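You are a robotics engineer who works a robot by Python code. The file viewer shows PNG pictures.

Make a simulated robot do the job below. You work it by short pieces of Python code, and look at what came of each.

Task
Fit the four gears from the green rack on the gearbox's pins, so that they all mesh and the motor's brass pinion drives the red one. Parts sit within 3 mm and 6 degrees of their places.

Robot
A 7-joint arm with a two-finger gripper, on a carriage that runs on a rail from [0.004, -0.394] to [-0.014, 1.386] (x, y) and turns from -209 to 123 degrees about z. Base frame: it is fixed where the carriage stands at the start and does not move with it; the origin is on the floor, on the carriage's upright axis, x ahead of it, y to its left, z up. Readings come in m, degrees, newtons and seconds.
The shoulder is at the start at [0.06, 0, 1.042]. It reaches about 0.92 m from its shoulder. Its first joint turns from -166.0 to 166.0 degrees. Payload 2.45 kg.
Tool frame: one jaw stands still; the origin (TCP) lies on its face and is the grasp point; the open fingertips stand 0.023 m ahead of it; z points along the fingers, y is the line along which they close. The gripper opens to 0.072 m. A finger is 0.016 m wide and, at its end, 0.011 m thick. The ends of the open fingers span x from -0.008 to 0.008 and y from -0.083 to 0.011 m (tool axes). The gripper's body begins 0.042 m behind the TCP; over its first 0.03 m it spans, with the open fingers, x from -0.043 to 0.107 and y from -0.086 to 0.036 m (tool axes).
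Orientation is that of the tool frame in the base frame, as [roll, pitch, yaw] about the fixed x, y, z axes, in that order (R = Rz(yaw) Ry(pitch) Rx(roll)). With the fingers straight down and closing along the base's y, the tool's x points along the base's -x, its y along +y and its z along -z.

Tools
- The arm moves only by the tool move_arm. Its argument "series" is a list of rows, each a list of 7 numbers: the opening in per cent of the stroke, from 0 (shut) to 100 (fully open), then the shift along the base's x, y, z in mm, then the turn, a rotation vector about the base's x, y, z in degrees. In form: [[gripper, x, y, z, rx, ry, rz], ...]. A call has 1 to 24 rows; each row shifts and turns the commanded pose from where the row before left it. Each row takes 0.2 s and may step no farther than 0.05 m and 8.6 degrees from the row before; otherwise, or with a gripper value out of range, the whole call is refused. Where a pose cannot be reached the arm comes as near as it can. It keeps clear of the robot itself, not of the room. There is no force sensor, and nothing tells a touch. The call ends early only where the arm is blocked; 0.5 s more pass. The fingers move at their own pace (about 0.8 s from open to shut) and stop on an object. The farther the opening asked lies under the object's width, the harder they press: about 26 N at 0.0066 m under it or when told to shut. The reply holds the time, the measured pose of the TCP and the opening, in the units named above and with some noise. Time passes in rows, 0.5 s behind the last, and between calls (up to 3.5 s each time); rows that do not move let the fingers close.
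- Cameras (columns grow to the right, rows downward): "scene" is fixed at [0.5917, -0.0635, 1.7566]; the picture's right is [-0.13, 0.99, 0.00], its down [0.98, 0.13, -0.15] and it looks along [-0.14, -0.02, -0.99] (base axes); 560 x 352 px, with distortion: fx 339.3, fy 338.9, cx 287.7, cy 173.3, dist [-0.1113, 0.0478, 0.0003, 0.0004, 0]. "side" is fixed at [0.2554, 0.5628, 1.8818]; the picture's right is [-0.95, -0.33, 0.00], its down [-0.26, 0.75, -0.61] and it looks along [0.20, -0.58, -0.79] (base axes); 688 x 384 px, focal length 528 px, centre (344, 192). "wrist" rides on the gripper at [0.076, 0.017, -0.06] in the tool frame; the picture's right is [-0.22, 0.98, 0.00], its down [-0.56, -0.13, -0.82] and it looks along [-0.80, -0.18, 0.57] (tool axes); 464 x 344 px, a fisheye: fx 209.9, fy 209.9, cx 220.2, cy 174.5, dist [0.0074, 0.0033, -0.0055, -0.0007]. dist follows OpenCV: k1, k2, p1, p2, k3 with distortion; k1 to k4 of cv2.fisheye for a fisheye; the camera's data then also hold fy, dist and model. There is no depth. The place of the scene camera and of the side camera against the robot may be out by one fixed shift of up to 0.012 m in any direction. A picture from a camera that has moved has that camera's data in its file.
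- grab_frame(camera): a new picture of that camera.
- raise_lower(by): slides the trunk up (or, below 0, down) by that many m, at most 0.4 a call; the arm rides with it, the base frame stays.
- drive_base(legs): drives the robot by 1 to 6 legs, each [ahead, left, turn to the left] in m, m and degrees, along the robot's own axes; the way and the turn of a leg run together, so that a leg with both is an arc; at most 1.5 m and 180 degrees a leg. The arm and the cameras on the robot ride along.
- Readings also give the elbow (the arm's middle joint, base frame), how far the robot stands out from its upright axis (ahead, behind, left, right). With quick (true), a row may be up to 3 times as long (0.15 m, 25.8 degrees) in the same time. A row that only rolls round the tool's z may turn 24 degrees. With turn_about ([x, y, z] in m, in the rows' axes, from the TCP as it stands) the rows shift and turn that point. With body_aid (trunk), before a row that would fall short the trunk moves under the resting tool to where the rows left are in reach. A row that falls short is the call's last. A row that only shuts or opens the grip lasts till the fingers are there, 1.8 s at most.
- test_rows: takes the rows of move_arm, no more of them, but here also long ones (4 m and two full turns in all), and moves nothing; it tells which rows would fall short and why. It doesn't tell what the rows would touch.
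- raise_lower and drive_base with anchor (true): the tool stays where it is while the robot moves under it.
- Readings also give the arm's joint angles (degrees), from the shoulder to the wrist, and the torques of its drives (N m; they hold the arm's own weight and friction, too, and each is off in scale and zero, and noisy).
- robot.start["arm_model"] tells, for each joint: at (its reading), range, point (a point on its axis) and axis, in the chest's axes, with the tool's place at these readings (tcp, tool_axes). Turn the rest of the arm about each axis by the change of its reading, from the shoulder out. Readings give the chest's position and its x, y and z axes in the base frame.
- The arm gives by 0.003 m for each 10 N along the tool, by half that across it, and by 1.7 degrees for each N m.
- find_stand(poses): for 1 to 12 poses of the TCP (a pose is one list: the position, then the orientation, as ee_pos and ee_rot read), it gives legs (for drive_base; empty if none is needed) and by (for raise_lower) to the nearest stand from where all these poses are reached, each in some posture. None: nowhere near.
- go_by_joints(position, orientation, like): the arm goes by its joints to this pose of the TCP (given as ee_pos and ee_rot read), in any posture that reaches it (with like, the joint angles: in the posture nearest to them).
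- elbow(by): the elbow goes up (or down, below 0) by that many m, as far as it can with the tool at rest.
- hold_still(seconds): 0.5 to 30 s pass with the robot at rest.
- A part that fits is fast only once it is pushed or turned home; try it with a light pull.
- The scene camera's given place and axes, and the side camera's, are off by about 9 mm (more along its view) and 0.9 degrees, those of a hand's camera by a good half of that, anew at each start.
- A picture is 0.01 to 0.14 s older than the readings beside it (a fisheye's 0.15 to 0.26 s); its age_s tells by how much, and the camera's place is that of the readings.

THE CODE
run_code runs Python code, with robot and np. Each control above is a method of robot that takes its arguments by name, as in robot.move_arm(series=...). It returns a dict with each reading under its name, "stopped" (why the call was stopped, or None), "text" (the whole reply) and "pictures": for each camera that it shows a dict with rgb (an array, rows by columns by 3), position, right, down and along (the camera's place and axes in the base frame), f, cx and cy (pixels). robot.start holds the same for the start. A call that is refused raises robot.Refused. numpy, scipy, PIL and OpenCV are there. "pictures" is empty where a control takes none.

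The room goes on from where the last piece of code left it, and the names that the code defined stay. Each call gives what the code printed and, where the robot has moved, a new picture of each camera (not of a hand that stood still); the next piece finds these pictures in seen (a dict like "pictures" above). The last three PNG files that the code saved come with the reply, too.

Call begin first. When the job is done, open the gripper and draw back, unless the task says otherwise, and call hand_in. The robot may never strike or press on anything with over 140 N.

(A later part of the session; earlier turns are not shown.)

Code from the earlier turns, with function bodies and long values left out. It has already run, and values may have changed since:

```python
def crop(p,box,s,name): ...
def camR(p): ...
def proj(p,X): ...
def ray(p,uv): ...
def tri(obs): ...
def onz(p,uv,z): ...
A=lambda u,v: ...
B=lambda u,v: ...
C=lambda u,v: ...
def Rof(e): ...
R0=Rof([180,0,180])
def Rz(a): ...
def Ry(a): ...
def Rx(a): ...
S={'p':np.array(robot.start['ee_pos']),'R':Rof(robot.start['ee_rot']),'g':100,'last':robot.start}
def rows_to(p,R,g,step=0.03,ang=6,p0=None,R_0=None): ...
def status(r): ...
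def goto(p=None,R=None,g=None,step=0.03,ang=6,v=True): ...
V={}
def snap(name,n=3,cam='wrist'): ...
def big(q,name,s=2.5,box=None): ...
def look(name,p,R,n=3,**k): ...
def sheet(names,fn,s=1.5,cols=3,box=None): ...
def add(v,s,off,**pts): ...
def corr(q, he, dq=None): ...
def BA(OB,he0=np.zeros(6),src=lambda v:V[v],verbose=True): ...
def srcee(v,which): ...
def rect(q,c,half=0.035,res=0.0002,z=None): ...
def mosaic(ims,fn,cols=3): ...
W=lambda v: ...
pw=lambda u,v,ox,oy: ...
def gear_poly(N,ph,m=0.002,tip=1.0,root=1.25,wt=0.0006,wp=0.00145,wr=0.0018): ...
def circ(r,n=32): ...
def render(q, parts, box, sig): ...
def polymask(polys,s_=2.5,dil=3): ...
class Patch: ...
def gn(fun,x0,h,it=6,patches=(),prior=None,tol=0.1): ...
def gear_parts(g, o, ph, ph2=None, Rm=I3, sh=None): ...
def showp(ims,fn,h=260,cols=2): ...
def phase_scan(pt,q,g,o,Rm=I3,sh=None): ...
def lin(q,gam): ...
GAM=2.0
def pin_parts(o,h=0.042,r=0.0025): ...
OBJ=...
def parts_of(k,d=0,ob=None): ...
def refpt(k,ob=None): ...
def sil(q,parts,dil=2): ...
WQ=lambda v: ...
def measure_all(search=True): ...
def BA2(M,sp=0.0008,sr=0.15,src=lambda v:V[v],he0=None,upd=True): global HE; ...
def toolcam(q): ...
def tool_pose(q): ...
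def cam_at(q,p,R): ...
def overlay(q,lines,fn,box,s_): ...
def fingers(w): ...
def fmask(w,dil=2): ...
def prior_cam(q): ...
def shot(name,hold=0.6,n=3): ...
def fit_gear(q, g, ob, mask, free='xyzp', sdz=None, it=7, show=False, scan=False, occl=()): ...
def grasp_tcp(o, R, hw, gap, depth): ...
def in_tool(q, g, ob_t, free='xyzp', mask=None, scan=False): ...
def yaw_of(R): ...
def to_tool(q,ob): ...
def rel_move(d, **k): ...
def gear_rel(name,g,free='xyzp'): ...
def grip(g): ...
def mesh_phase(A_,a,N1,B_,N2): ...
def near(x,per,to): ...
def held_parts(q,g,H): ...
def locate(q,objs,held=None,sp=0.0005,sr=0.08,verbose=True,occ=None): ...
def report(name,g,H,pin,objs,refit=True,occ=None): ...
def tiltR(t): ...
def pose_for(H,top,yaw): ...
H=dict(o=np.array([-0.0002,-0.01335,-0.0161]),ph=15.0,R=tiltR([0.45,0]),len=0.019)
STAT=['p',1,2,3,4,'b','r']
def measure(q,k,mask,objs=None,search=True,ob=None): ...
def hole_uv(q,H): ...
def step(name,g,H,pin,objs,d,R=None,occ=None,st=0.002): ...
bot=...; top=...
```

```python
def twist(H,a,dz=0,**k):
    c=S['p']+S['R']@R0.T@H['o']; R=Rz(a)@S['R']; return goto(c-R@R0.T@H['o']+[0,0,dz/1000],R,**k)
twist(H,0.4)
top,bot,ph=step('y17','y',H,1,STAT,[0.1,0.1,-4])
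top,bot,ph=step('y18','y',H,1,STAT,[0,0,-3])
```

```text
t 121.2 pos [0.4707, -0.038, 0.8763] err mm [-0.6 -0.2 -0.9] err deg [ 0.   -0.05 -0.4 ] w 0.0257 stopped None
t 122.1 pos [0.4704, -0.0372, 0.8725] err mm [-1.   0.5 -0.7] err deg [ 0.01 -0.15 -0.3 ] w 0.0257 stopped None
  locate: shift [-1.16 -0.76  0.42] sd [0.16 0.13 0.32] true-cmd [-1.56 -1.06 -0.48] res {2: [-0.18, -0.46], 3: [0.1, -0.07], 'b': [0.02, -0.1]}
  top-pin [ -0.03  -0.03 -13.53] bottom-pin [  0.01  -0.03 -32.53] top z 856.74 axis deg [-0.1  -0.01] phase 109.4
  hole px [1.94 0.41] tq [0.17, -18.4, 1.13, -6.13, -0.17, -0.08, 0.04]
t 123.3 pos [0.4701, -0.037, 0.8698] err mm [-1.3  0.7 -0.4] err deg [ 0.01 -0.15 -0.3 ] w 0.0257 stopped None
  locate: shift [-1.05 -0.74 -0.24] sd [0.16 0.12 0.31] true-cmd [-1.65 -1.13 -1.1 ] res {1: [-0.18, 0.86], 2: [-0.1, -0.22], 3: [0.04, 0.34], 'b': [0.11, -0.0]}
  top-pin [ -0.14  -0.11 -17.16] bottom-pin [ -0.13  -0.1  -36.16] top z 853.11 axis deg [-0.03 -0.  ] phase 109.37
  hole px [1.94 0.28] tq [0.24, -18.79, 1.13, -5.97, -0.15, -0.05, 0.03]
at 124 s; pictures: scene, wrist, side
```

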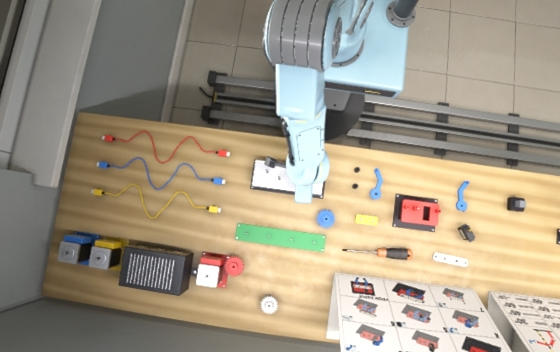

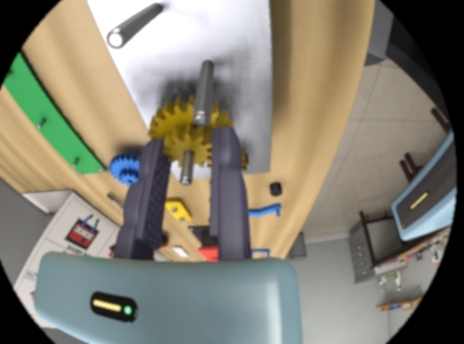

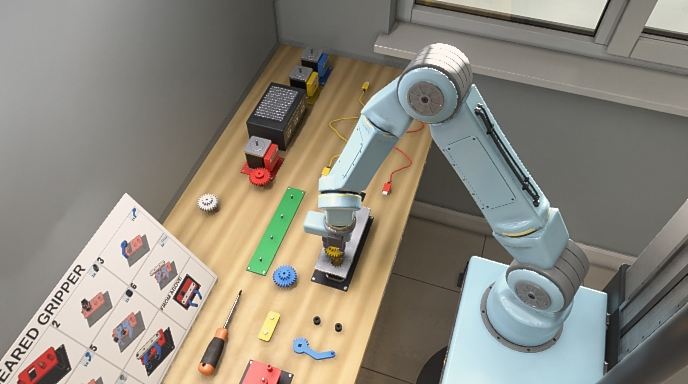

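```python
top,bot,ph=step('y19','y',H,1,STAT,[0.1,0.1,-2.5])
top,bot,ph=step('y20','y',H,1,STAT,[0,0,-1.5])
top,bot,ph=step('y21','y',H,1,STAT,[0,0,-1.0])
```

```text
t 124.7 pos [0.4696, -0.0373, 0.8669] err mm [-1.9  0.3 -0.8] err deg [ 0.01 -0.15 -0.3 ] w 0.0257 stopped None
  locate: shift [-0.55 -0.83 -0.1 ] sd [0.16 0.12 0.31] true-cmd [-1.68 -1.38 -0.74] res {1: [-0.16, 0.09], 2: [-0.05, -0.25], 3: [0.05, 0.09], 'b': [0.05, 0.03]}
  top-pin [ -0.06  -0.23 -19.29] bottom-pin [ -0.03  -0.22 -38.29] top z 850.98 axis deg [-0.08 -0.05] phase 109.4
  hole px [1.74 0.22] tq [0.05, -18.73, 1.05, -5.83, -0.17, -0.08, 0.02]
t 125.8 pos [0.4697, -0.0373, 0.8659] err mm [-1.8  0.3 -0.3] err deg [ 0.01 -0.15 -0.3 ] w 0.0257 stopped None
  locate: shift [-0.56 -0.88  0.19] sd [0.15 0.12 0.31] true-cmd [-1.72 -1.3  -0.49] res {1: [-0.14, 0.66], 2: [-0.09, -0.33], 3: [0.06, 0.07], 'b': [0.08, -0.13]}
  top-pin [ -0.09  -0.18 -20.53] bottom-pin [ -0.05  -0.18 -39.53] top z 849.74 axis deg [-0.11  0.01] phase 109.4
  hole px [1.7  0.38] tq [0.22, -18.86, 1.17, -5.99, -0.16, -0.08, 0.05]
t 126.8 pos [0.4702, -0.038, 0.8644] err mm [-1.3 -0.4 -0.8] err deg [ 0.01 -0.15 -0.3 ] w 0.0257 stopped None
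  locate: shift [-0.9  -0.51  0.58] sd [0.16 0.12 0.31] true-cmd [-1.62 -1.3  -0.55] res {1: [-0.29, 0.23], 2: [-0.16, -0.69], 3: [0.07, -0.34], 'b': [0.05, -0.19]}
  top-pin [  0.04  -0.16 -21.57] bottom-pin [  0.1   -0.13 -40.57] top z 848.7 axis deg [-0.18 -0.07] phase 109.38
  hole px [1.7  0.31] tq [0.2, -17.93, 1.15, -5.63, -0.16, -0.09, 0.04]
at 127 s; pictures: scene, wrist, side
```

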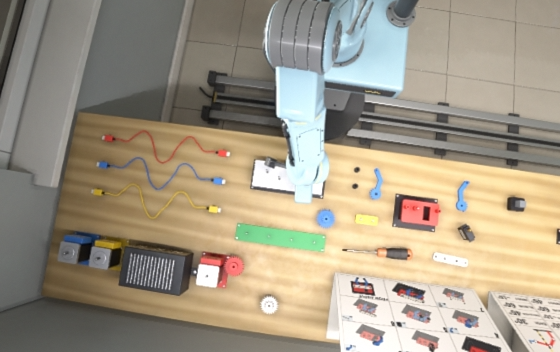

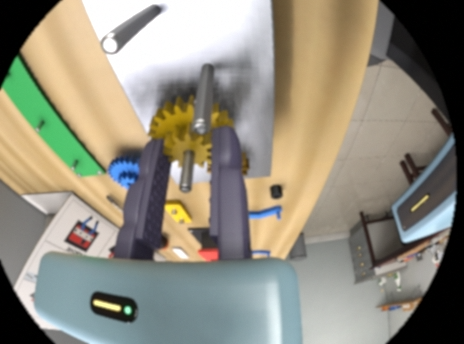

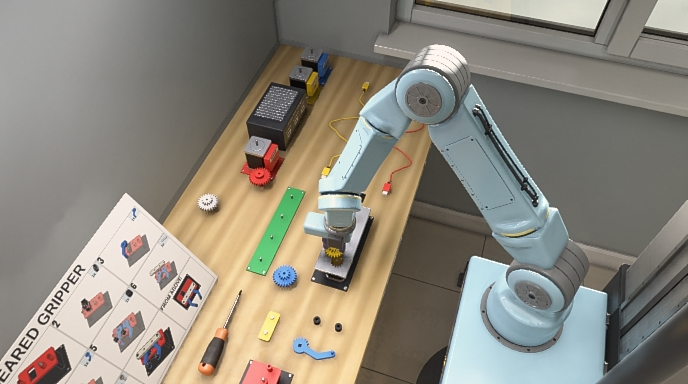

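```python
top,bot,ph=step('y22','y',H,1,STAT,[0,0,-1.2])
goto(S['p']+[0,0,0.001])
grip(48)
rel_move([0,0.0015,0]); rel_move([0,0,0.06],step=0.01)
OBJ['y'].update(o=np.array([*OBJ[1]['o'][:2],0.849]),ph=109.4,on=1); OBJ[1]['h']=0.021
look('y23',[0.475,-0.02,0.91],Rz(0)@R0)
qq=locate(V['y23'],['p',1,2,3,4,'b'],occ=['p',1,2,3,4,'b','y'])
r=fit_gear(qq,'y',OBJ['y'],fmask(qq['w']),'xyzpt',occl=[parts_of(1),parts_of('p')]); print(r['o']*1e3,r['ph'],r['tilt'],r['rms'])
big('y23','a.png',6,(110,10,330,180)); showp([r['im']],'b.png',400,1)
```

```text
t 127.7 pos [0.4701, -0.038, 0.8644] err mm [-1.4 -0.4  0.4] err deg [ 0.02 -0.25 -0.3 ] w 0.0257 stopped None
  locate: shift [-0.85 -0.46  0.75] sd [0.17 0.12 0.33] true-cmd [-1.6  -1.25  0.44] res {1: [-0.37, 0.32], 2: [-0.17, -0.71], 3: [0.08, -0.61], 'b': [0.04, -0.31]}
  top-pin [  0.08  -0.1  -21.77] bottom-pin [  0.16  -0.08 -40.77] top z 848.5 axis deg [-0.24 -0.07] phase 109.39
  hole px [1.74 0.34] tq [0.03, -16.32, 0.98, -4.93, -0.15, -0.1, 0.04]
t 128.6 pos [0.4702, -0.038, 0.8644] err mm [-1.3 -0.4 -0.6] err deg [ 0.02 -0.25 -0.3 ] w 0.0257 stopped None
t 129.2 pos [0.4697, -0.038, 0.8639] err mm [-1.8 -0.4 -1.1] err deg [ 0.01 -0.15 -0.3 ] w 0.0349 stopped None
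t 129.6 pos [0.4697, -0.038, 0.864] err mm [-0.3 -0.3 -1. ] err deg [ 0.01 -0.15 -0.3 ] w 0.0349 stopped None
t 131.2 pos [0.4692, -0.0384, 0.9241] err mm [-0.4 -0.7 -0.9] err deg [ 0.02 -0.25 -0.3 ] w 0.0349 stopped None
t 134.8 pos [0.4734, -0.0206, 0.91] err mm [-1.6 -0.6  0. ] err deg [-0.1 -0.2 -0.3] w 0.0349 stopped None
  locate: shift [-0.53 -0.28  0.03] sd [0.19 0.22 0.28] true-cmd [-1.61 -0.75 -0.61] res {'p': [-0.01, 0.25], 1: [0.71, 0.48], 2: [-0.05, -0.86], 3: [-0.03, -0.73], 4: [0.05, -0.24], 'b': [-0.02, -0.02]}
[483.8914 -37.9185 848.2944] 109.45240242051388 [-0.3399 -0.4998] 0.04077812246862759
at 135 s; pictures: scene, wrist, side, a.png, b.png
```

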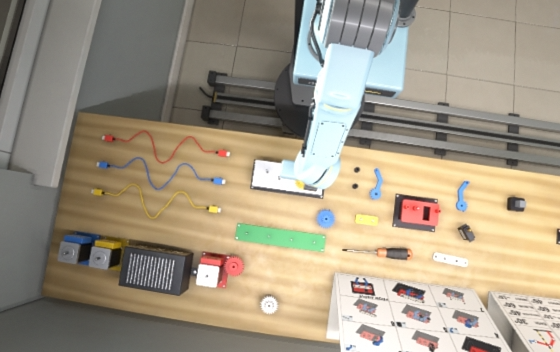

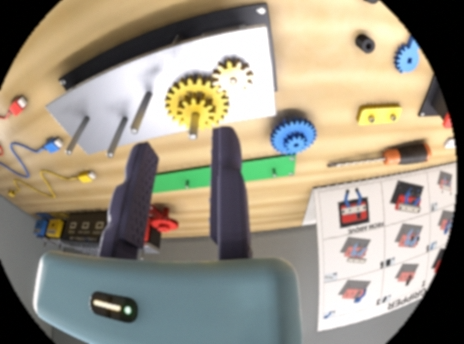

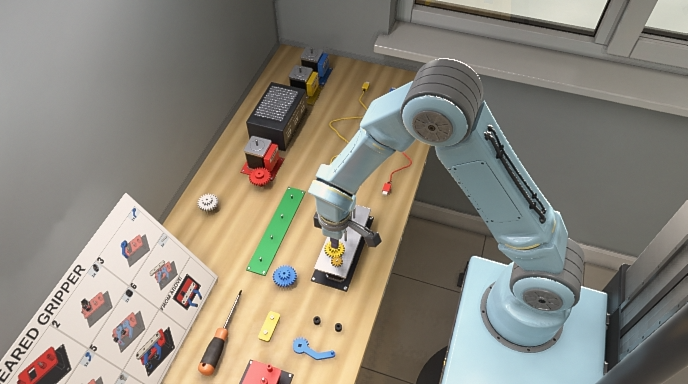

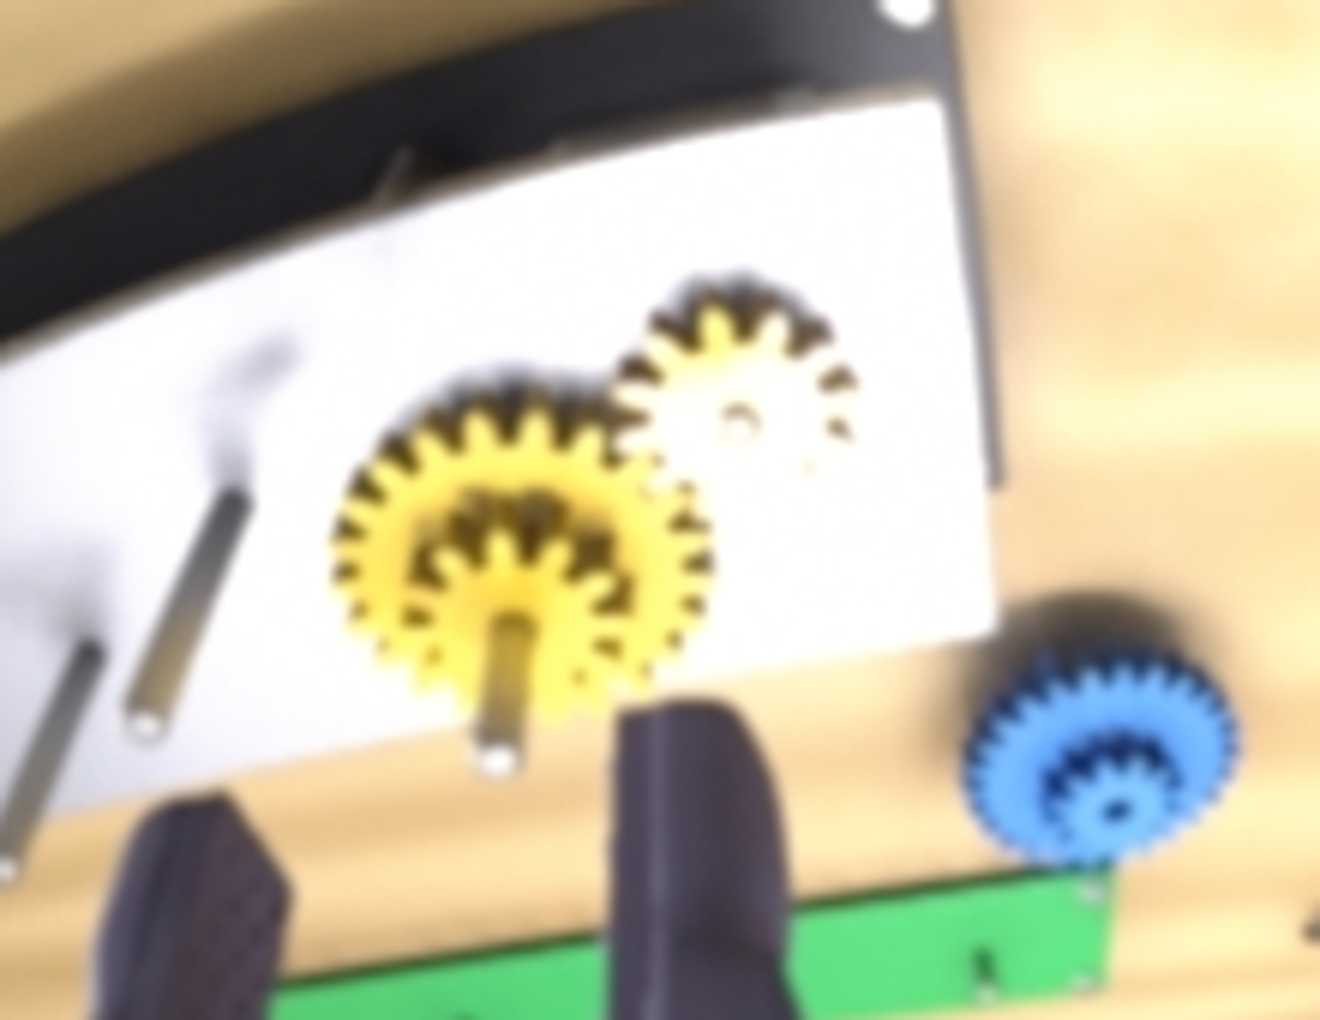

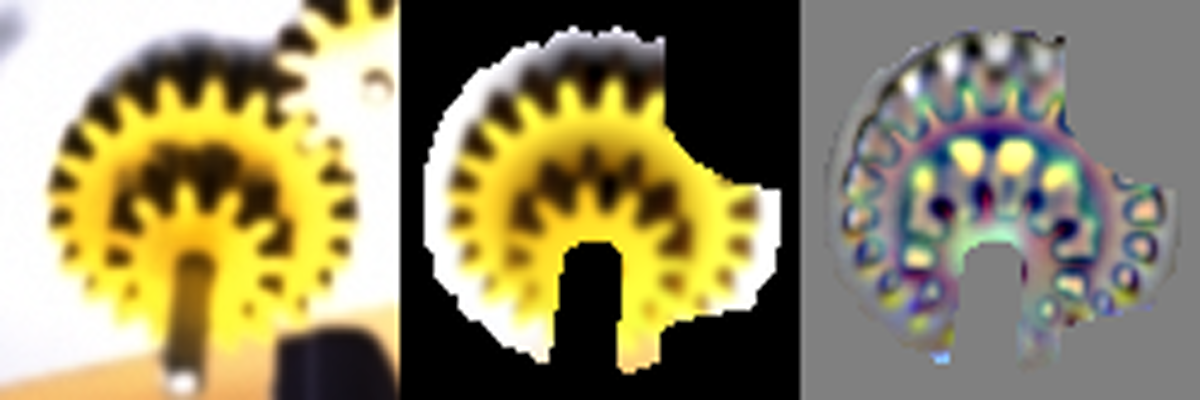

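```python
OBJ['y']['o'][2]=0.8486
BIAS=np.array([-0.0007,0,-0.0015])
YAW=88.0; Rg=Rz(YAW)@R0
tg=grasp_tcp(OBJ['b']['o'],Rg,0.0137,0.003,0.0067); print(tg)
goto([0.52,0.0,0.93],Rz(30)@R0,55)
goto([tg[0],tg[1],0.93],Rg)
ims=[]
for i,dz in enumerate([0.07,0.04,0.02]):
    goto(tg+[0,0,dz]-BIAS,Rg); q=shot(f'b{i}'); q=lin(prior_cam(q),GAM)
    r=fit_gear(q,'b',OBJ['b'],fmask(q['w']),'xyzpt'); print(r['o']*1e3,r['ph'],r['tilt'],r['rms']); ims.append(r['im'])
    if r['rms']>0.05: break
showp(ims,'a.png',300,1)
```

```text
[0.5606 0.0459 0.824 ]
t 136.8 pos [0.5177, 0.0002, 0.9283] err mm [-2.3  0.2 -1.7] err deg [-0.19  0.12  0.1 ] w 0.0395 stopped None
t 139.1 pos [0.559, 0.0462, 0.9291] err mm [-1.6  0.3 -0.9] err deg [-0.1  0.1 -0. ] w 0.0395 stopped None
t 140.0 pos [0.5608, 0.0459, 0.8955] err mm [-0.5 -0.   0. ] err deg [-0.1  0.1 -0.2] w 0.0395 stopped None
[577.8337  45.3073 807.4341] 133.02396007375367 [ 0.1436 -0.2093] 0.021096176675546467
t 141.2 pos [0.5608, 0.0453, 0.8636] err mm [-0.5 -0.6 -1.9] err deg [ 0.   0.1 -0.1] w 0.0395 stopped None
[578.044   45.7744 806.8774] 133.0004385584648 [-0.0464  0.0694] 0.022608216834901468
t 142.4 pos [0.5589, 0.0476, 0.8465] err mm [-2.4  1.7  1. ] err deg [-0.1  0.  -0.2] w 0.0395 stopped None
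[577.2596  45.8964 807.9152] 133.00637839728867 [-0.2315  0.0712] 0.024884224364593074
at 143 s; pictures: scene, wrist, side, a.png
```

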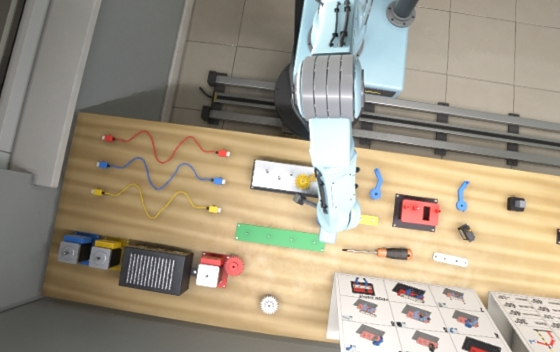

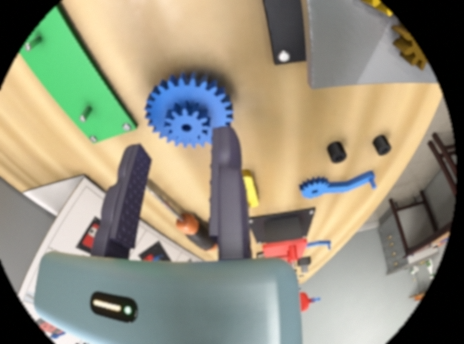

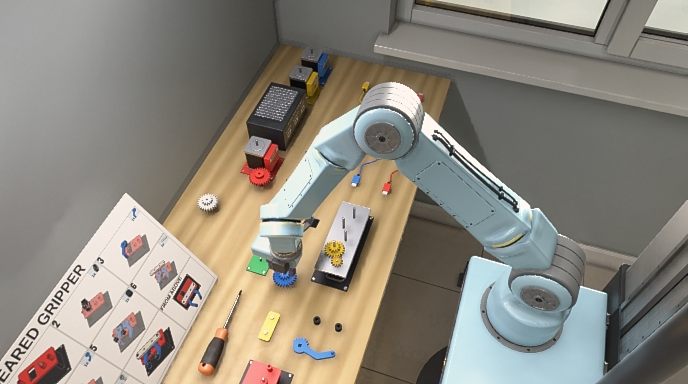

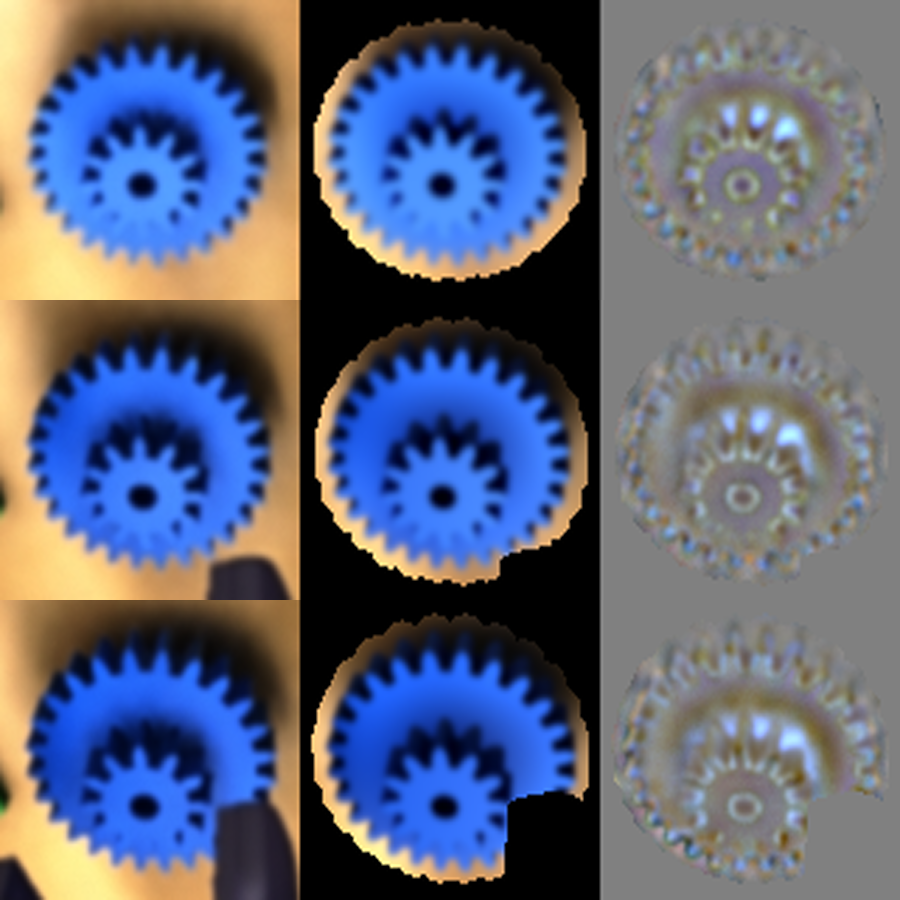

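```python
r=in_tool(V['b2'],'b',to_tool(V['b2'],OBJ['b'])); print(r['o']*1e3,r['ph'])
rel_move(r['o']-np.array([0,-0.016,-0.021]),step=0.006); r=gear_rel('b3','b','xyzpt')
rel_move(r['o']-np.array([0,-0.0152,-0.0168]),step=0.002); r=gear_rel('b4','b','xyzpt')
rel_move((r['o']-np.array([0,-0.0139,-0.0164]))*[1,1,0.7],step=0.002); r=gear_rel('b5','b','xyzpt')
showp([r['im']],'a.png',400,1)
```

```text
[  0.7166 -17.5456 -37.7678] 45.17295066864221
t 143.8 pos [0.5621, 0.0471, 0.8282] err mm [-0.8  0.5 -0.5] err deg [ 0.   0.1 -0.2] w 0.0395 stopped None
in tool mm [  0.14 -15.77 -21.  ] ph 45.1 mod30 15.1 tilt [0.02 0.18] rms 0.021 w 0.0395
t 145.2 pos [0.5627, 0.0473, 0.8243] err mm [-0.7  0.6 -0.2] err deg [-0.  -0.  -0.2] w 0.0395 stopped None
in tool mm [ -0.8  -14.92 -16.64] ph 45.09 mod30 15.09 tilt [-0.01  0.23] rms 0.02 w 0.0395
t 146.4 pos [0.5628, 0.0457, 0.8243] err mm [-1.6 -0.2 -0.1] err deg [-0.  -0.  -0.2] w 0.0395 stopped None
in tool mm [  0.25 -14.63 -15.95] ph 45.23 mod30 15.23 tilt [0.34 0.16] rms 0.02 w 0.0395
at 147 s; pictures: scene, wrist, side, a.png
```

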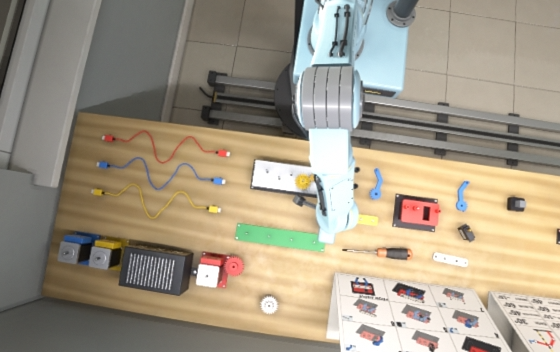

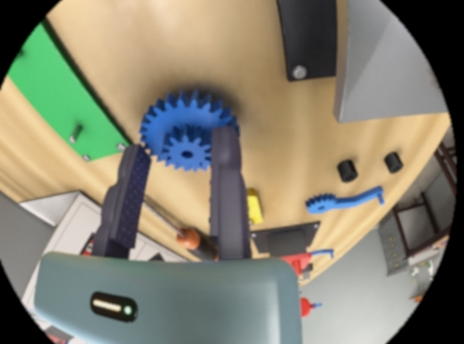

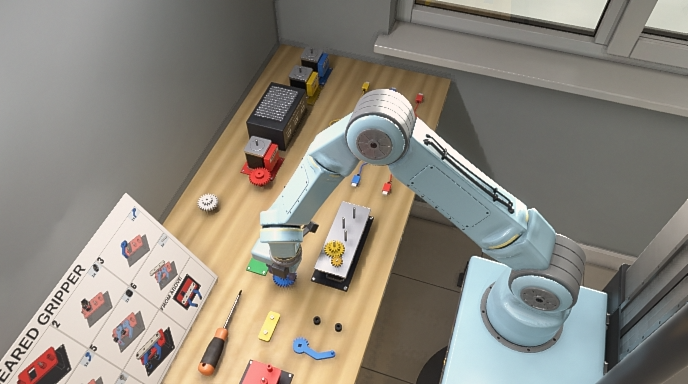

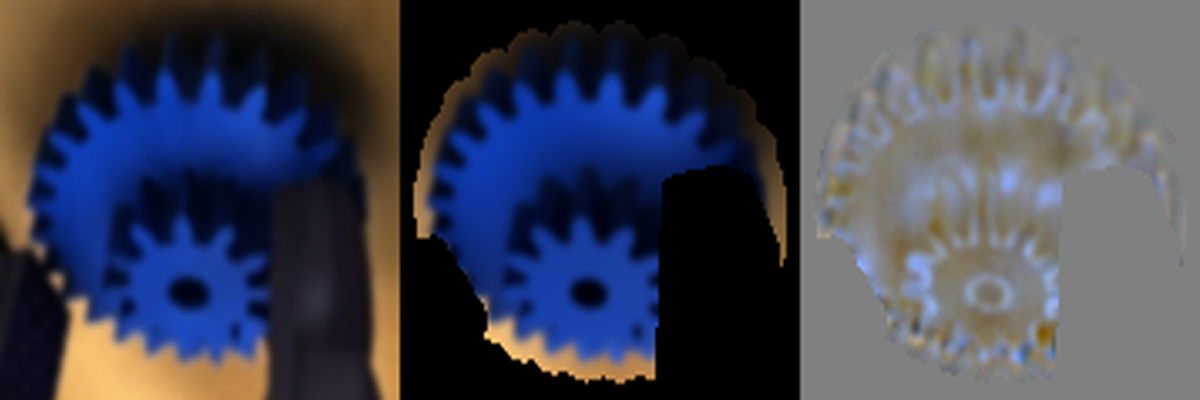

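```python
rel_move([0,-0.0007,0.0003]); r=gear_rel('b6','b','xyzpt')
def refit(name,g,r,free='xyzpt'):
    q=shot(name); r=in_tool(q,g,dict(o=r['o'],ph=r['ph']),free); print('in hand',(r['o']*1e3).round(2),round(r['ph'],2),r['tilt'].round(2),round(r['rms'],3),'w',q['w']); return r
if abs(r['tilt']).max()<1:
    grip(45); grip(22); rb=refit('b7','b',r)
    rel_move([0,0,0.012],step=0.004); rb2=refit('b8','b',rb)
    rel_move([0,0,0.03],step=0.01); rb3=refit('b9','b',rb)
    showp([rb['im'],rb2['im'],rb3['im']],'a.png',300,1)
```

```text
t 147.4 pos [0.5645, 0.0471, 0.8239] err mm [-0.6  1.2 -0.8] err deg [-0.  -0.  -0.2] w 0.0395 stopped None
in tool mm [  0.24 -13.95 -16.01] ph 45.1 mod30 15.1 tilt [0.22 0.14] rms 0.023 w 0.0395
t 148.6 pos [0.5645, 0.0471, 0.8239] err mm [-0.6  1.2 -0.8] err deg [-0.  -0.  -0.2] w 0.0327 stopped None
t 149.4 pos [0.5645, 0.0471, 0.8238] err mm [-0.6  1.2 -0.9] err deg [-0.  -0.  -0.2] w 0.0257 stopped None
in hand [  0.41 -13.44 -16.12] 44.81 [-0.06  0.29] 0.021 w 0.0257
t 151.0 pos [0.5638, 0.0453, 0.8356] err mm [-1.3 -0.6 -1.1] err deg [-0.  -0.  -0.2] w 0.0257 stopped None
in hand [  0.05 -13.22 -15.77] 45.0 [0.35 0.55] 0.026 w 0.0257
t 152.7 pos [0.5635, 0.0459, 0.8668] err mm [-1.6  0.   0.1] err deg [-0.  -0.  -0.2] w 0.0257 stopped None
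in hand [ -0.02 -13.17 -15.83] 45.02 [0.07 0.32] 0.028 w 0.0257
at 153 s; pictures: scene, wrist, side, a.png
```

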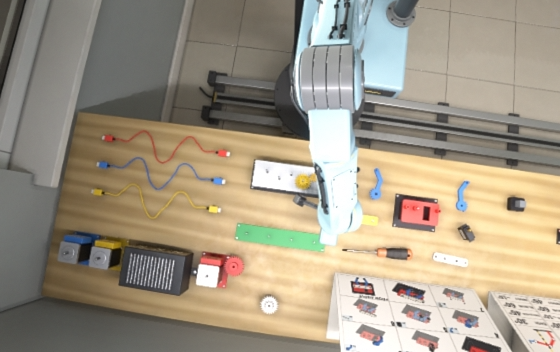

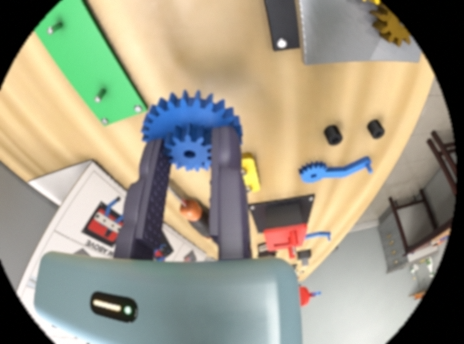

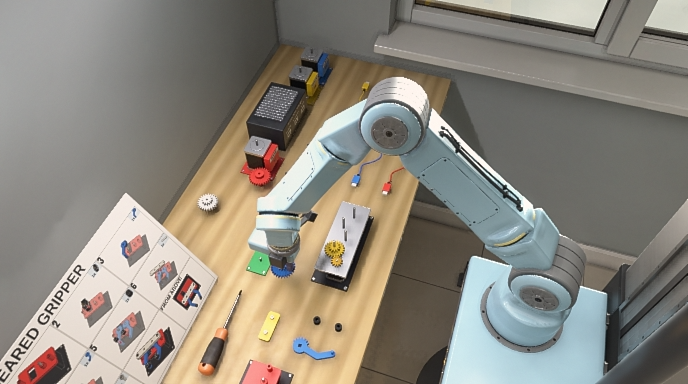

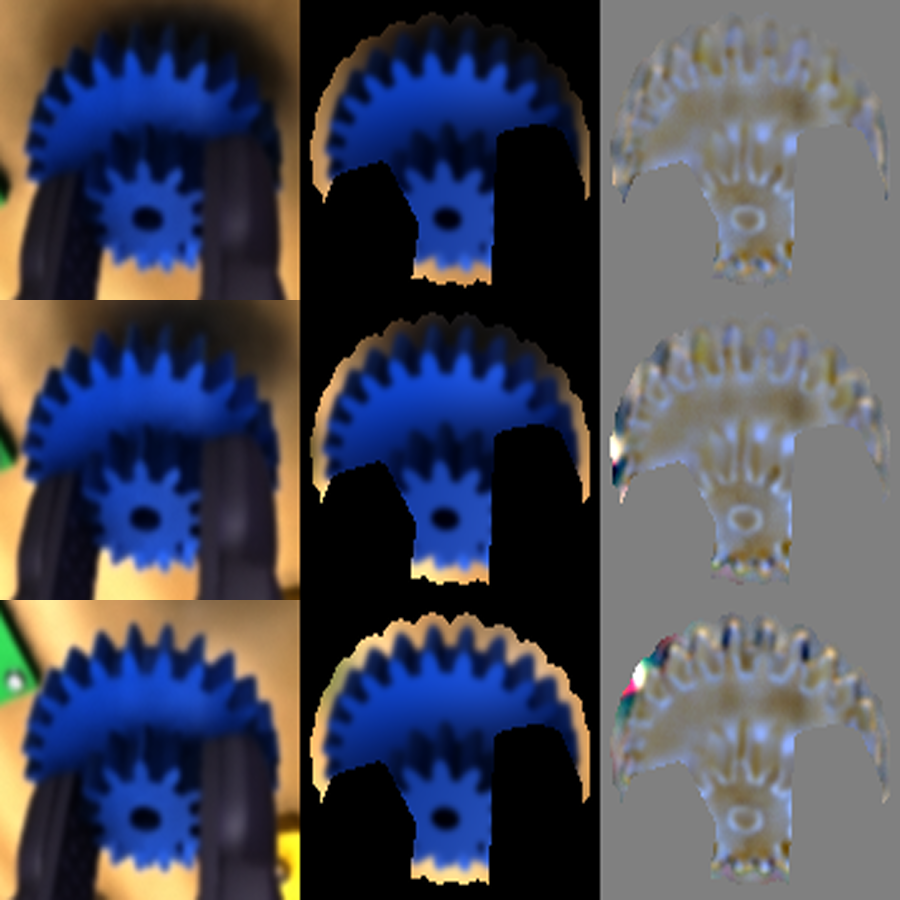

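```python
H=dict(o=np.array([0.00025,-0.01335,-0.01605]),ph=45.0,R=tiltR([0.15,0.2]),len=0.027)
print(hole_uv(V['b8'],H))
OBJ['b']['away']=1
b=mesh_phase(OBJ[1]['o'],OBJ['y']['ph'],12,OBJ[2]['o'],26); YAW=near(b-H['ph'],360/26,85); PHT=YAW+H['ph']; print(b,YAW,PHT)
goto([S['p'][0],S['p'][1],0.945])
BIAS=np.array([-0.0013,-0.0009,-0.001])
p,R=pose_for(H,[*OBJ[2]['o'][:2],0.929],YAW+0.3); goto(p-BIAS,R)
STAT=['p',1,2,3,4,'y','r']
report('b10','b',H,2,STAT,False)
p,R=pose_for(H,[*OBJ[2]['o'][:2],0.903],YAW+0.3); goto(p-BIAS,R,step=0.007)
top,bot,ph=report('b11','b',H,2,STAT,False); print(hole_uv(V['b11'],H))
big('b11','a.png',4,(60,0,400,260)); showp([m['im'] for m in S['qq']['M'].values()],'b.png',200,2)
```

```text
[-0.1744 -0.0862]
12.325745114837744 78.09497588406852 123.09497588406852
t 154.3 pos [0.5643, 0.0456, 0.944] err mm [-0.8 -0.3 -1. ] err deg [-0.  -0.  -0.2] w 0.0257 stopped None
t 156.0 pos [0.4547, -0.0682, 0.9444] err mm [-1.7  1.3 -1.6] err deg [-0.03 -0.15 -0.1 ] w 0.0257 stopped None
  locate: shift [-0.15 -0.34 -0.  ] sd [0.27 0.22 0.46] true-cmd [-1.61 -0.42 -1.48] res {2: [-0.05, -0.05], 3: [0.0, 0.04], 4: [0.04, -0.02]}
  top-pin [-0.28  0.42 58.29] bottom-pin [-0.21  0.36 31.29] top z 928.56 axis deg [-0.15  0.12] phase 123.26
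t 157.7 pos [0.456, -0.0698, 0.9192] err mm [-0.4 -0.3 -0.8] err deg [-0.13 -0.13 -0.1 ] w 0.0257 stopped None
  locate: shift [0.14 0.18 0.14] sd [0.25 0.19 0.44] true-cmd [-1.11 -0.54  0.19] res {2: [0.06, -0.73], 3: [-0.04, 0.01], 4: [0.02, -0.39]}
  top-pin [ 0.22  0.31 33.96] bottom-pin [0.29 0.26 6.96] top z 904.23 axis deg [-0.14  0.1 ] phase 123.28
[-0.2909 -0.1645]
at 158 s; pictures: scene, wrist, side, a.png, b.png
```

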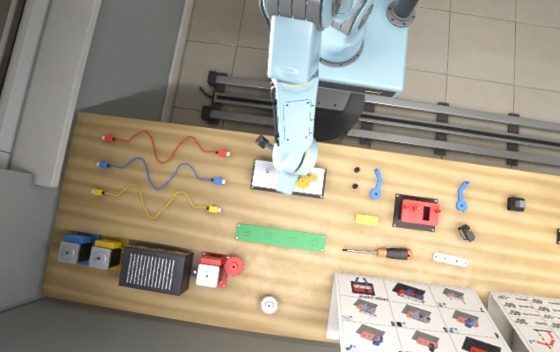

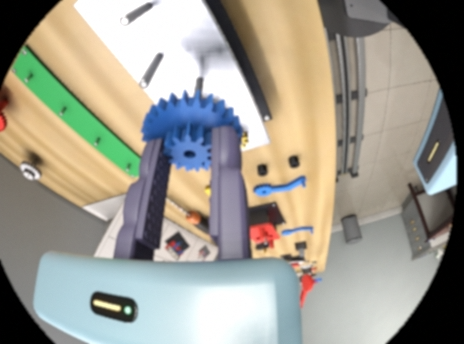

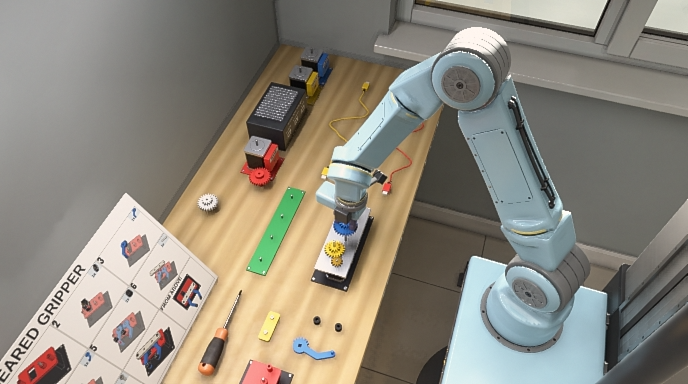

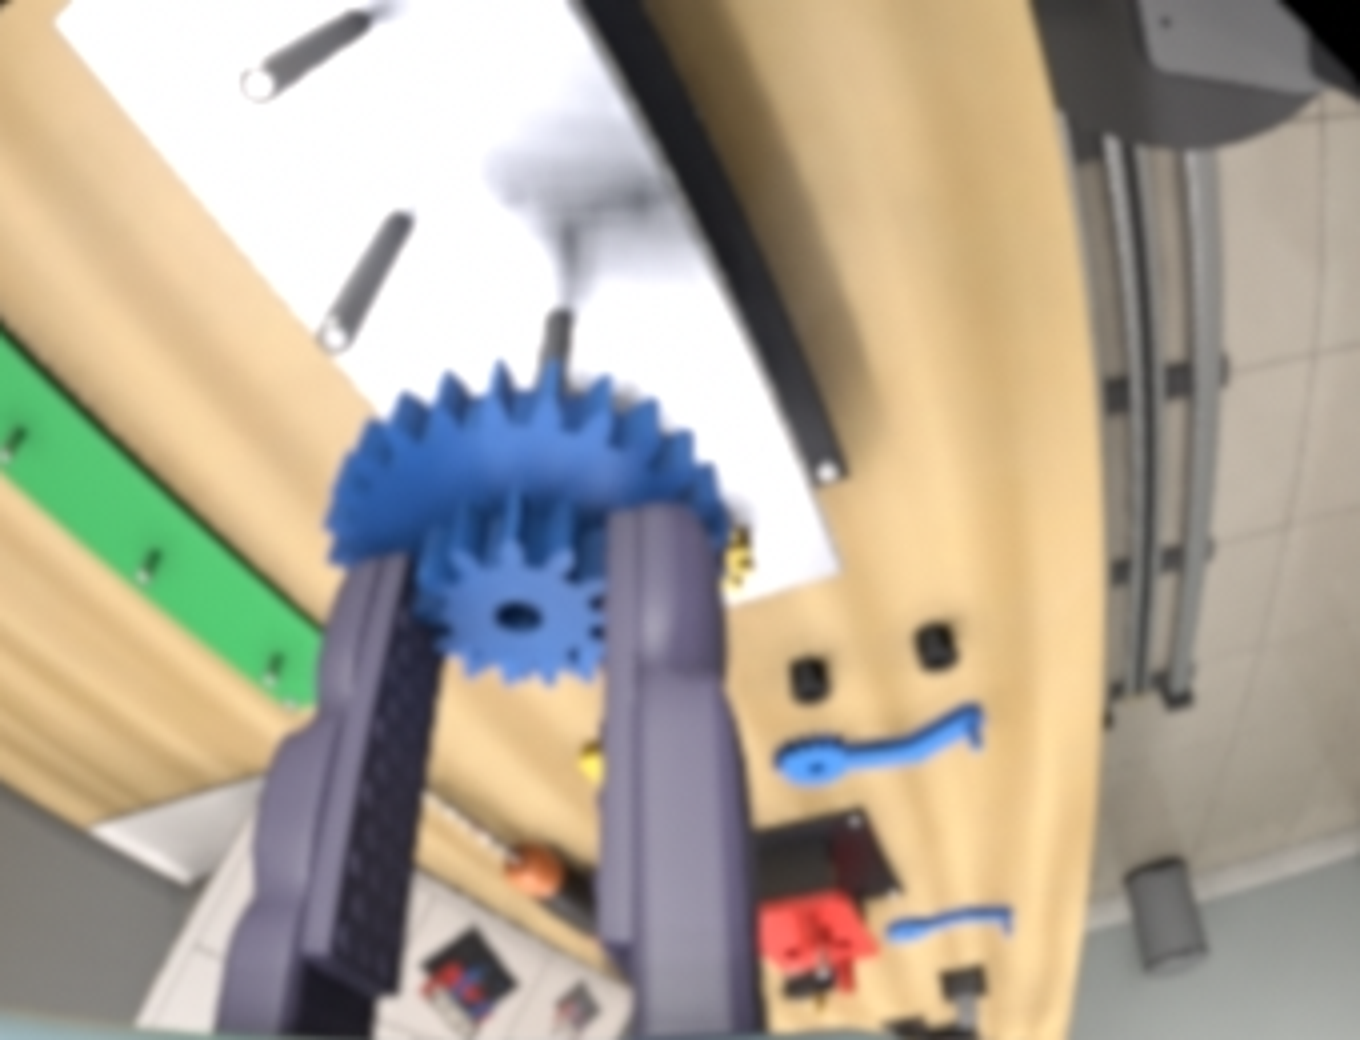

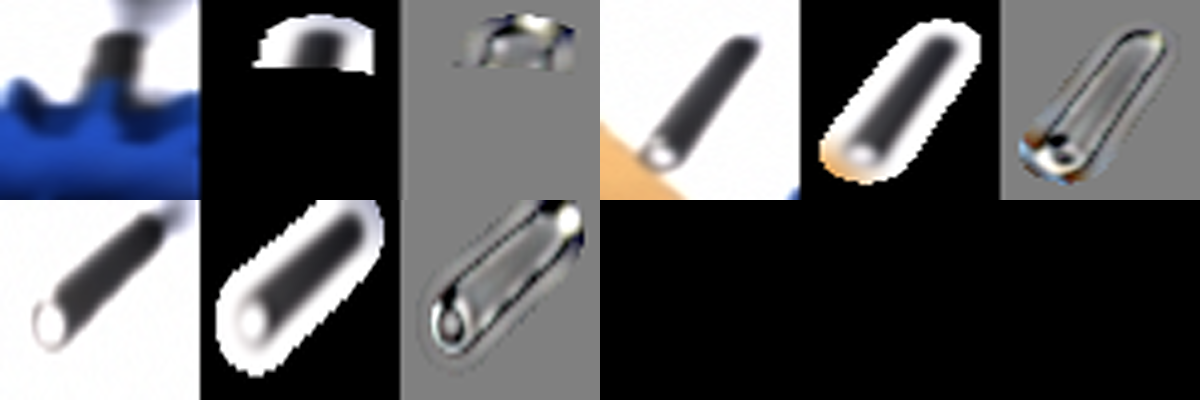

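```python
CNT=[0]
def descend(g,H,pin,objs,top,bot,zs,gain=0.6,tqlim=1.8):
    for dz in zs:
        e=(bot-OBJ[pin]['o'])[:2]*1e3; tq0=S['last']['joint torques'][1]; z0=top[2]
        c=np.clip(-gain*e,-0.8,0.8); CNT[0]+=1
        top,bot,ph=step(f'd{CNT[0]}',g,H,pin,objs,[c[0],c[1],-dz],st=0.002 if dz<5 else 0.003)
        dt=S['last']['joint torques'][1]-tq0; lag=dz-(z0-top[2])*1e3
        if dt>tqlim or lag>1.6: print('HALT dtq',dt,'lag',lag); return top,bot,ph,False
    return top,bot,ph,True
top,bot,ph,ok=descend('b',H,2,STAT,top,bot,[3,2,2.5,2.5,3,5])
```

```text
t 158.9 pos [0.4569, -0.0685, 0.9167] err mm [ 0.6  1.1 -0.3] err deg [-0.13 -0.13 -0.1 ] w 0.0257 stopped None
  locate: shift [-0.28 -0.43  0.18] sd [0.26 0.2  0.44] true-cmd [-0.67 -0.31 -0.13] res {2: [-0.12, -1.25], 3: [-0.06, -0.07], 4: [0.12, -0.42]}
  top-pin [ 0.49  0.38 30.64] bottom-pin [0.56 0.34 3.65] top z 900.91 axis deg [-0.15  0.09] phase 123.27
  hole px [-0.29 -0.18] tq [0.2, -17.17, 0.85, -7.12, -0.16, -0.07, 0.07]
t 160.2 pos [0.4549, -0.0687, 0.9146] err mm [-1.   1.1 -0.4] err deg [-0.13 -0.13 -0.1 ] w 0.0257 stopped None
  locate: shift [-0.18 -0.58  0.14] sd [0.26 0.19 0.44] true-cmd [-1.33 -0.19 -0.06] res {2: [-0.17, -1.93], 3: [-0.04, 0.2], 4: [0.1, -0.58]}
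  top-pin [-0.51  0.28 28.71] bottom-pin [-0.44  0.23  1.71] top z 898.98 axis deg [-0.14  0.1 ] phase 123.2
  hole px [-0.29 -0.17] tq [0.2, -17.31, 0.65, -7.16, -0.17, -0.08, 0.0]
t 161.6 pos [0.4551, -0.0697, 0.9122] err mm [-1.1  0.3 -0.3] err deg [-0.13 -0.13 -0.1 ] w 0.0257 stopped None
  locate: shift [ 0.09 -0.01  0.14] sd [0.26 0.19 0.45] true-cmd [-1.55 -0.5  -0.02] res {3: [-0.03, 0.02], 4: [0.03, -0.93]}
  top-pin [-0.46 -0.15 26.25] bottom-pin [-0.39 -0.19 -0.75] top z 896.51 axis deg [-0.16  0.08] phase 123.24
  hole px [-0.28 -0.17] tq [0.14, -17.01, 0.76, -7.05, -0.16, -0.05, 0.03]
t 162.8 pos [0.455, -0.07, 0.9107] err mm [-1.4 -0.1  0.7] err deg [-0.13 -0.13 -0.1 ] w 0.0257 stopped None
  locate: shift [-0.33 -0.26  0.07] sd [0.26 0.19 0.44] true-cmd [-1.44 -0.64  0.14] res {3: [-0.08, 0.12], 4: [0.08, -0.48]}
  top-pin [-0.11 -0.18 23.92] bottom-pin [-0.03 -0.21 -3.08] top z 894.18 axis deg [-0.16  0.07] phase 123.25
  hole px [-0.27 -0.17] tq [0.2, -17.23, 0.87, -6.95, -0.15, -0.09, 0.04]
t 164.2 pos [0.4559, -0.07, 0.9065] err mm [-0.5 -0.3 -0.5] err deg [-0.03 -0.15 -0.1 ] w 0.0257 stopped None
  locate: shift [-0.24 -0.39  0.09] sd [0.26 0.18 0.44] true-cmd [-1.33 -0.86 -0.52] res {3: [-0.06, 0.07], 4: [0.08, -0.51]}
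  top-pin [ 0.02 -0.26 20.26] bottom-pin [ 0.1  -0.3  -6.74] top z 890.52 axis deg [-0.16  0.08] phase 123.3
  hole px [-0.28 -0.17] tq [0.08, -17.4, 1.02, -7.0, -0.16, -0.05, 0.05]
t 165.5 pos [0.4549, -0.0708, 0.9022] err mm [-1.5 -1.3  0.2] err deg [-0.03 -0.15 -0.1 ] w 0.0257 stopped None
  locate: shift [0.1  0.07 0.08] sd [0.25 0.17 0.43] true-cmd [-1.43 -1.02 -0.13] res {3: [-0.01, 0.07], 4: [0.0, -0.42]}
  top-pin [-0.13 -0.25 15.65] bottom-pin [ -0.04  -0.29 -11.35] top z 885.92 axis deg [-0.19  0.07] phase 123.26
  hole px [-0.32 -0.19] tq [0.4, -17.52, 0.84, -6.83, -0.18, -0.05, 0.02]
at 166 s; pictures: scene, wrist, side
```

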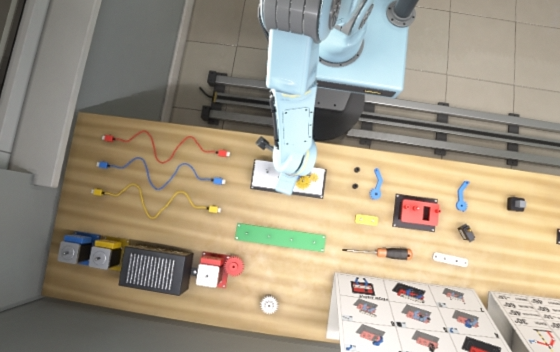

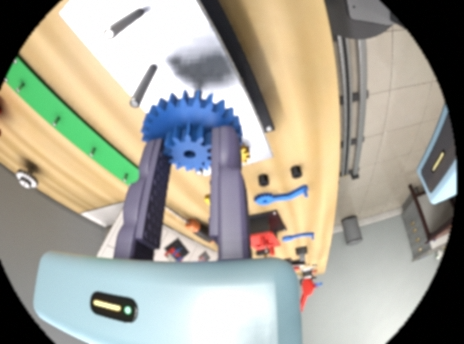

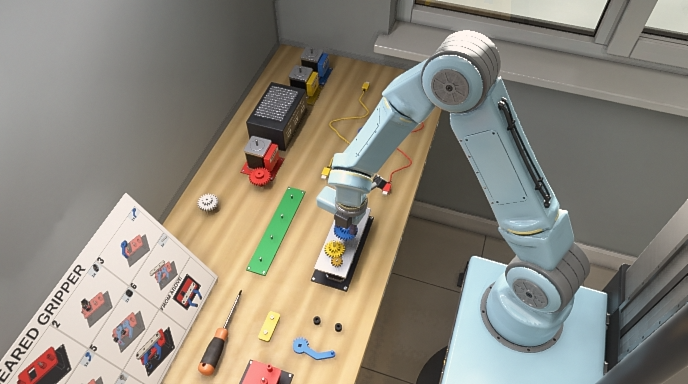

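```python
top,bot,ph,ok=descend('b',H,2,STAT,top,bot,[9,9,3,2.5,2.5,1.5],gain=0.4)
print(ok,top)
```

```text
t 167.2 pos [0.4554, -0.0692, 0.8933] err mm [-1.   0.2  0.3] err deg [-0.13 -0.13 -0.1 ] w 0.0257 stopped None
  locate: shift [-0.08 -0.7   0.14] sd [0.22 0.16 0.39] true-cmd [-1.13 -0.75  0.  ] res {1: [-0.05, 0.14], 3: [-0.02, -0.13], 4: [0.06, -0.35]}
  top-pin [0.17 0.13 6.77] bottom-pin [  0.24   0.1  -20.23] top z 877.04 axis deg [-0.14  0.06] phase 123.22
  hole px [-0.33 -0.2 ] tq [-0.01, -17.77, 0.76, -6.46, -0.16, -0.08, 0.01]
t 168.9 pos [0.4552, -0.0708, 0.8837] err mm [-1.1 -1.3 -0.3] err deg [-0.03 -0.15 -0.1 ] w 0.0257 stopped None
  locate: shift [-0.14  0.03  0.31] sd [0.21 0.15 0.37] true-cmd [-1.45 -0.86 -0.21] res {1: [-0.04, -0.35], 3: [-0.04, -0.31], 4: [0.04, -0.35]}
  top-pin [-0.24 -0.02 -2.44] bottom-pin [ -0.17  -0.05 -29.44] top z 867.83 axis deg [-0.15  0.07] phase 123.27
  hole px [ 2.76 -0.61] tq [0.24, -17.72, 0.7, -6.43, -0.17, -0.02, 0.06]
t 170.1 pos [0.4565, -0.0698, 0.8805] err mm [ 0.1 -0.4 -0.5] err deg [-0.03 -0.15 -0.1 ] w 0.0257 stopped None
  locate: shift [-0.21  0.09  0.33] sd [0.2  0.15 0.37] true-cmd [-1.39 -0.83 -0.55] res {1: [-0.05, -0.01], 3: [-0.05, -0.38], 4: [0.05, -0.48]}
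  top-pin [-0.13  0.03 -5.78] bottom-pin [ -0.07  -0.01 -32.78] top z 864.48 axis deg [-0.11  0.07] phase 123.25
  hole px [2.22 1.  ] tq [0.27, -17.93, 0.76, -6.15, -0.17, -0.04, 0.02]
t 171.4 pos [0.4567, -0.0694, 0.8784] err mm [ 0.3  0.  -0.1] err deg [-0.13 -0.13 -0.1 ] w 0.0257 stopped None
  locate: shift [-0.45 -0.19  0.18] sd [0.2  0.14 0.36] true-cmd [-1.26 -0.73 -0.53] res {1: [-0.05, -0.38], 3: [-0.06, 0.18], 4: [0.06, -0.58]}
  top-pin [ 0.03  0.14 -8.26] bottom-pin [  0.09   0.11 -35.26] top z 862.0 axis deg [-0.12  0.07] phase 123.27
  hole px [2.14 1.08] tq [0.31, -18.15, 0.79, -6.3, -0.15, -0.06, 0.06]
t 172.8 pos [0.455, -0.07, 0.8743] err mm [-1.4 -0.5 -1.7] err deg [-0.13 -0.13 -0.1 ] w 0.0257 stopped None
  locate: shift [0.26 0.22 0.36] sd [0.19 0.14 0.33] true-cmd [-1.41 -0.69 -0.39] res {1: [0.08, -0.47], 3: [-0.09, 0.04], 4: [0.03, -0.53]}
  top-pin [ -0.13   0.13 -10.62] bottom-pin [ -0.05   0.09 -37.62] top z 859.65 axis deg [-0.17  0.08] phase 123.22
  hole px [2.04 0.09] tq [0.32, -18.25, 0.81, -6.17, -0.15, -0.07, 0.01]
t 173.9 pos [0.4558, -0.0704, 0.8748] err mm [-0.6 -0.9  0.3] err deg [-0.13 -0.13 -0.1 ] w 0.0257 stopped None
  locate: shift [-0.13  0.31  0.09] sd [0.19 0.14 0.32] true-cmd [-1.43 -0.59 -0.22] res {1: [0.03, 0.11], 3: [-0.06, -0.0], 4: [0.02, -0.33]}
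  top-pin [ -0.15   0.18 -11.96] bottom-pin [ -0.09   0.13 -38.96] top z 858.31 axis deg [-0.13  0.1 ] phase 123.21
  hole px [ 2.03 -0.23] tq [0.3, -18.22, 0.96, -5.87, -0.16, -0.05, 0.03]
True [ 0.4682 -0.0726  0.8583]
at 174 s; pictures: scene, wrist, side
```

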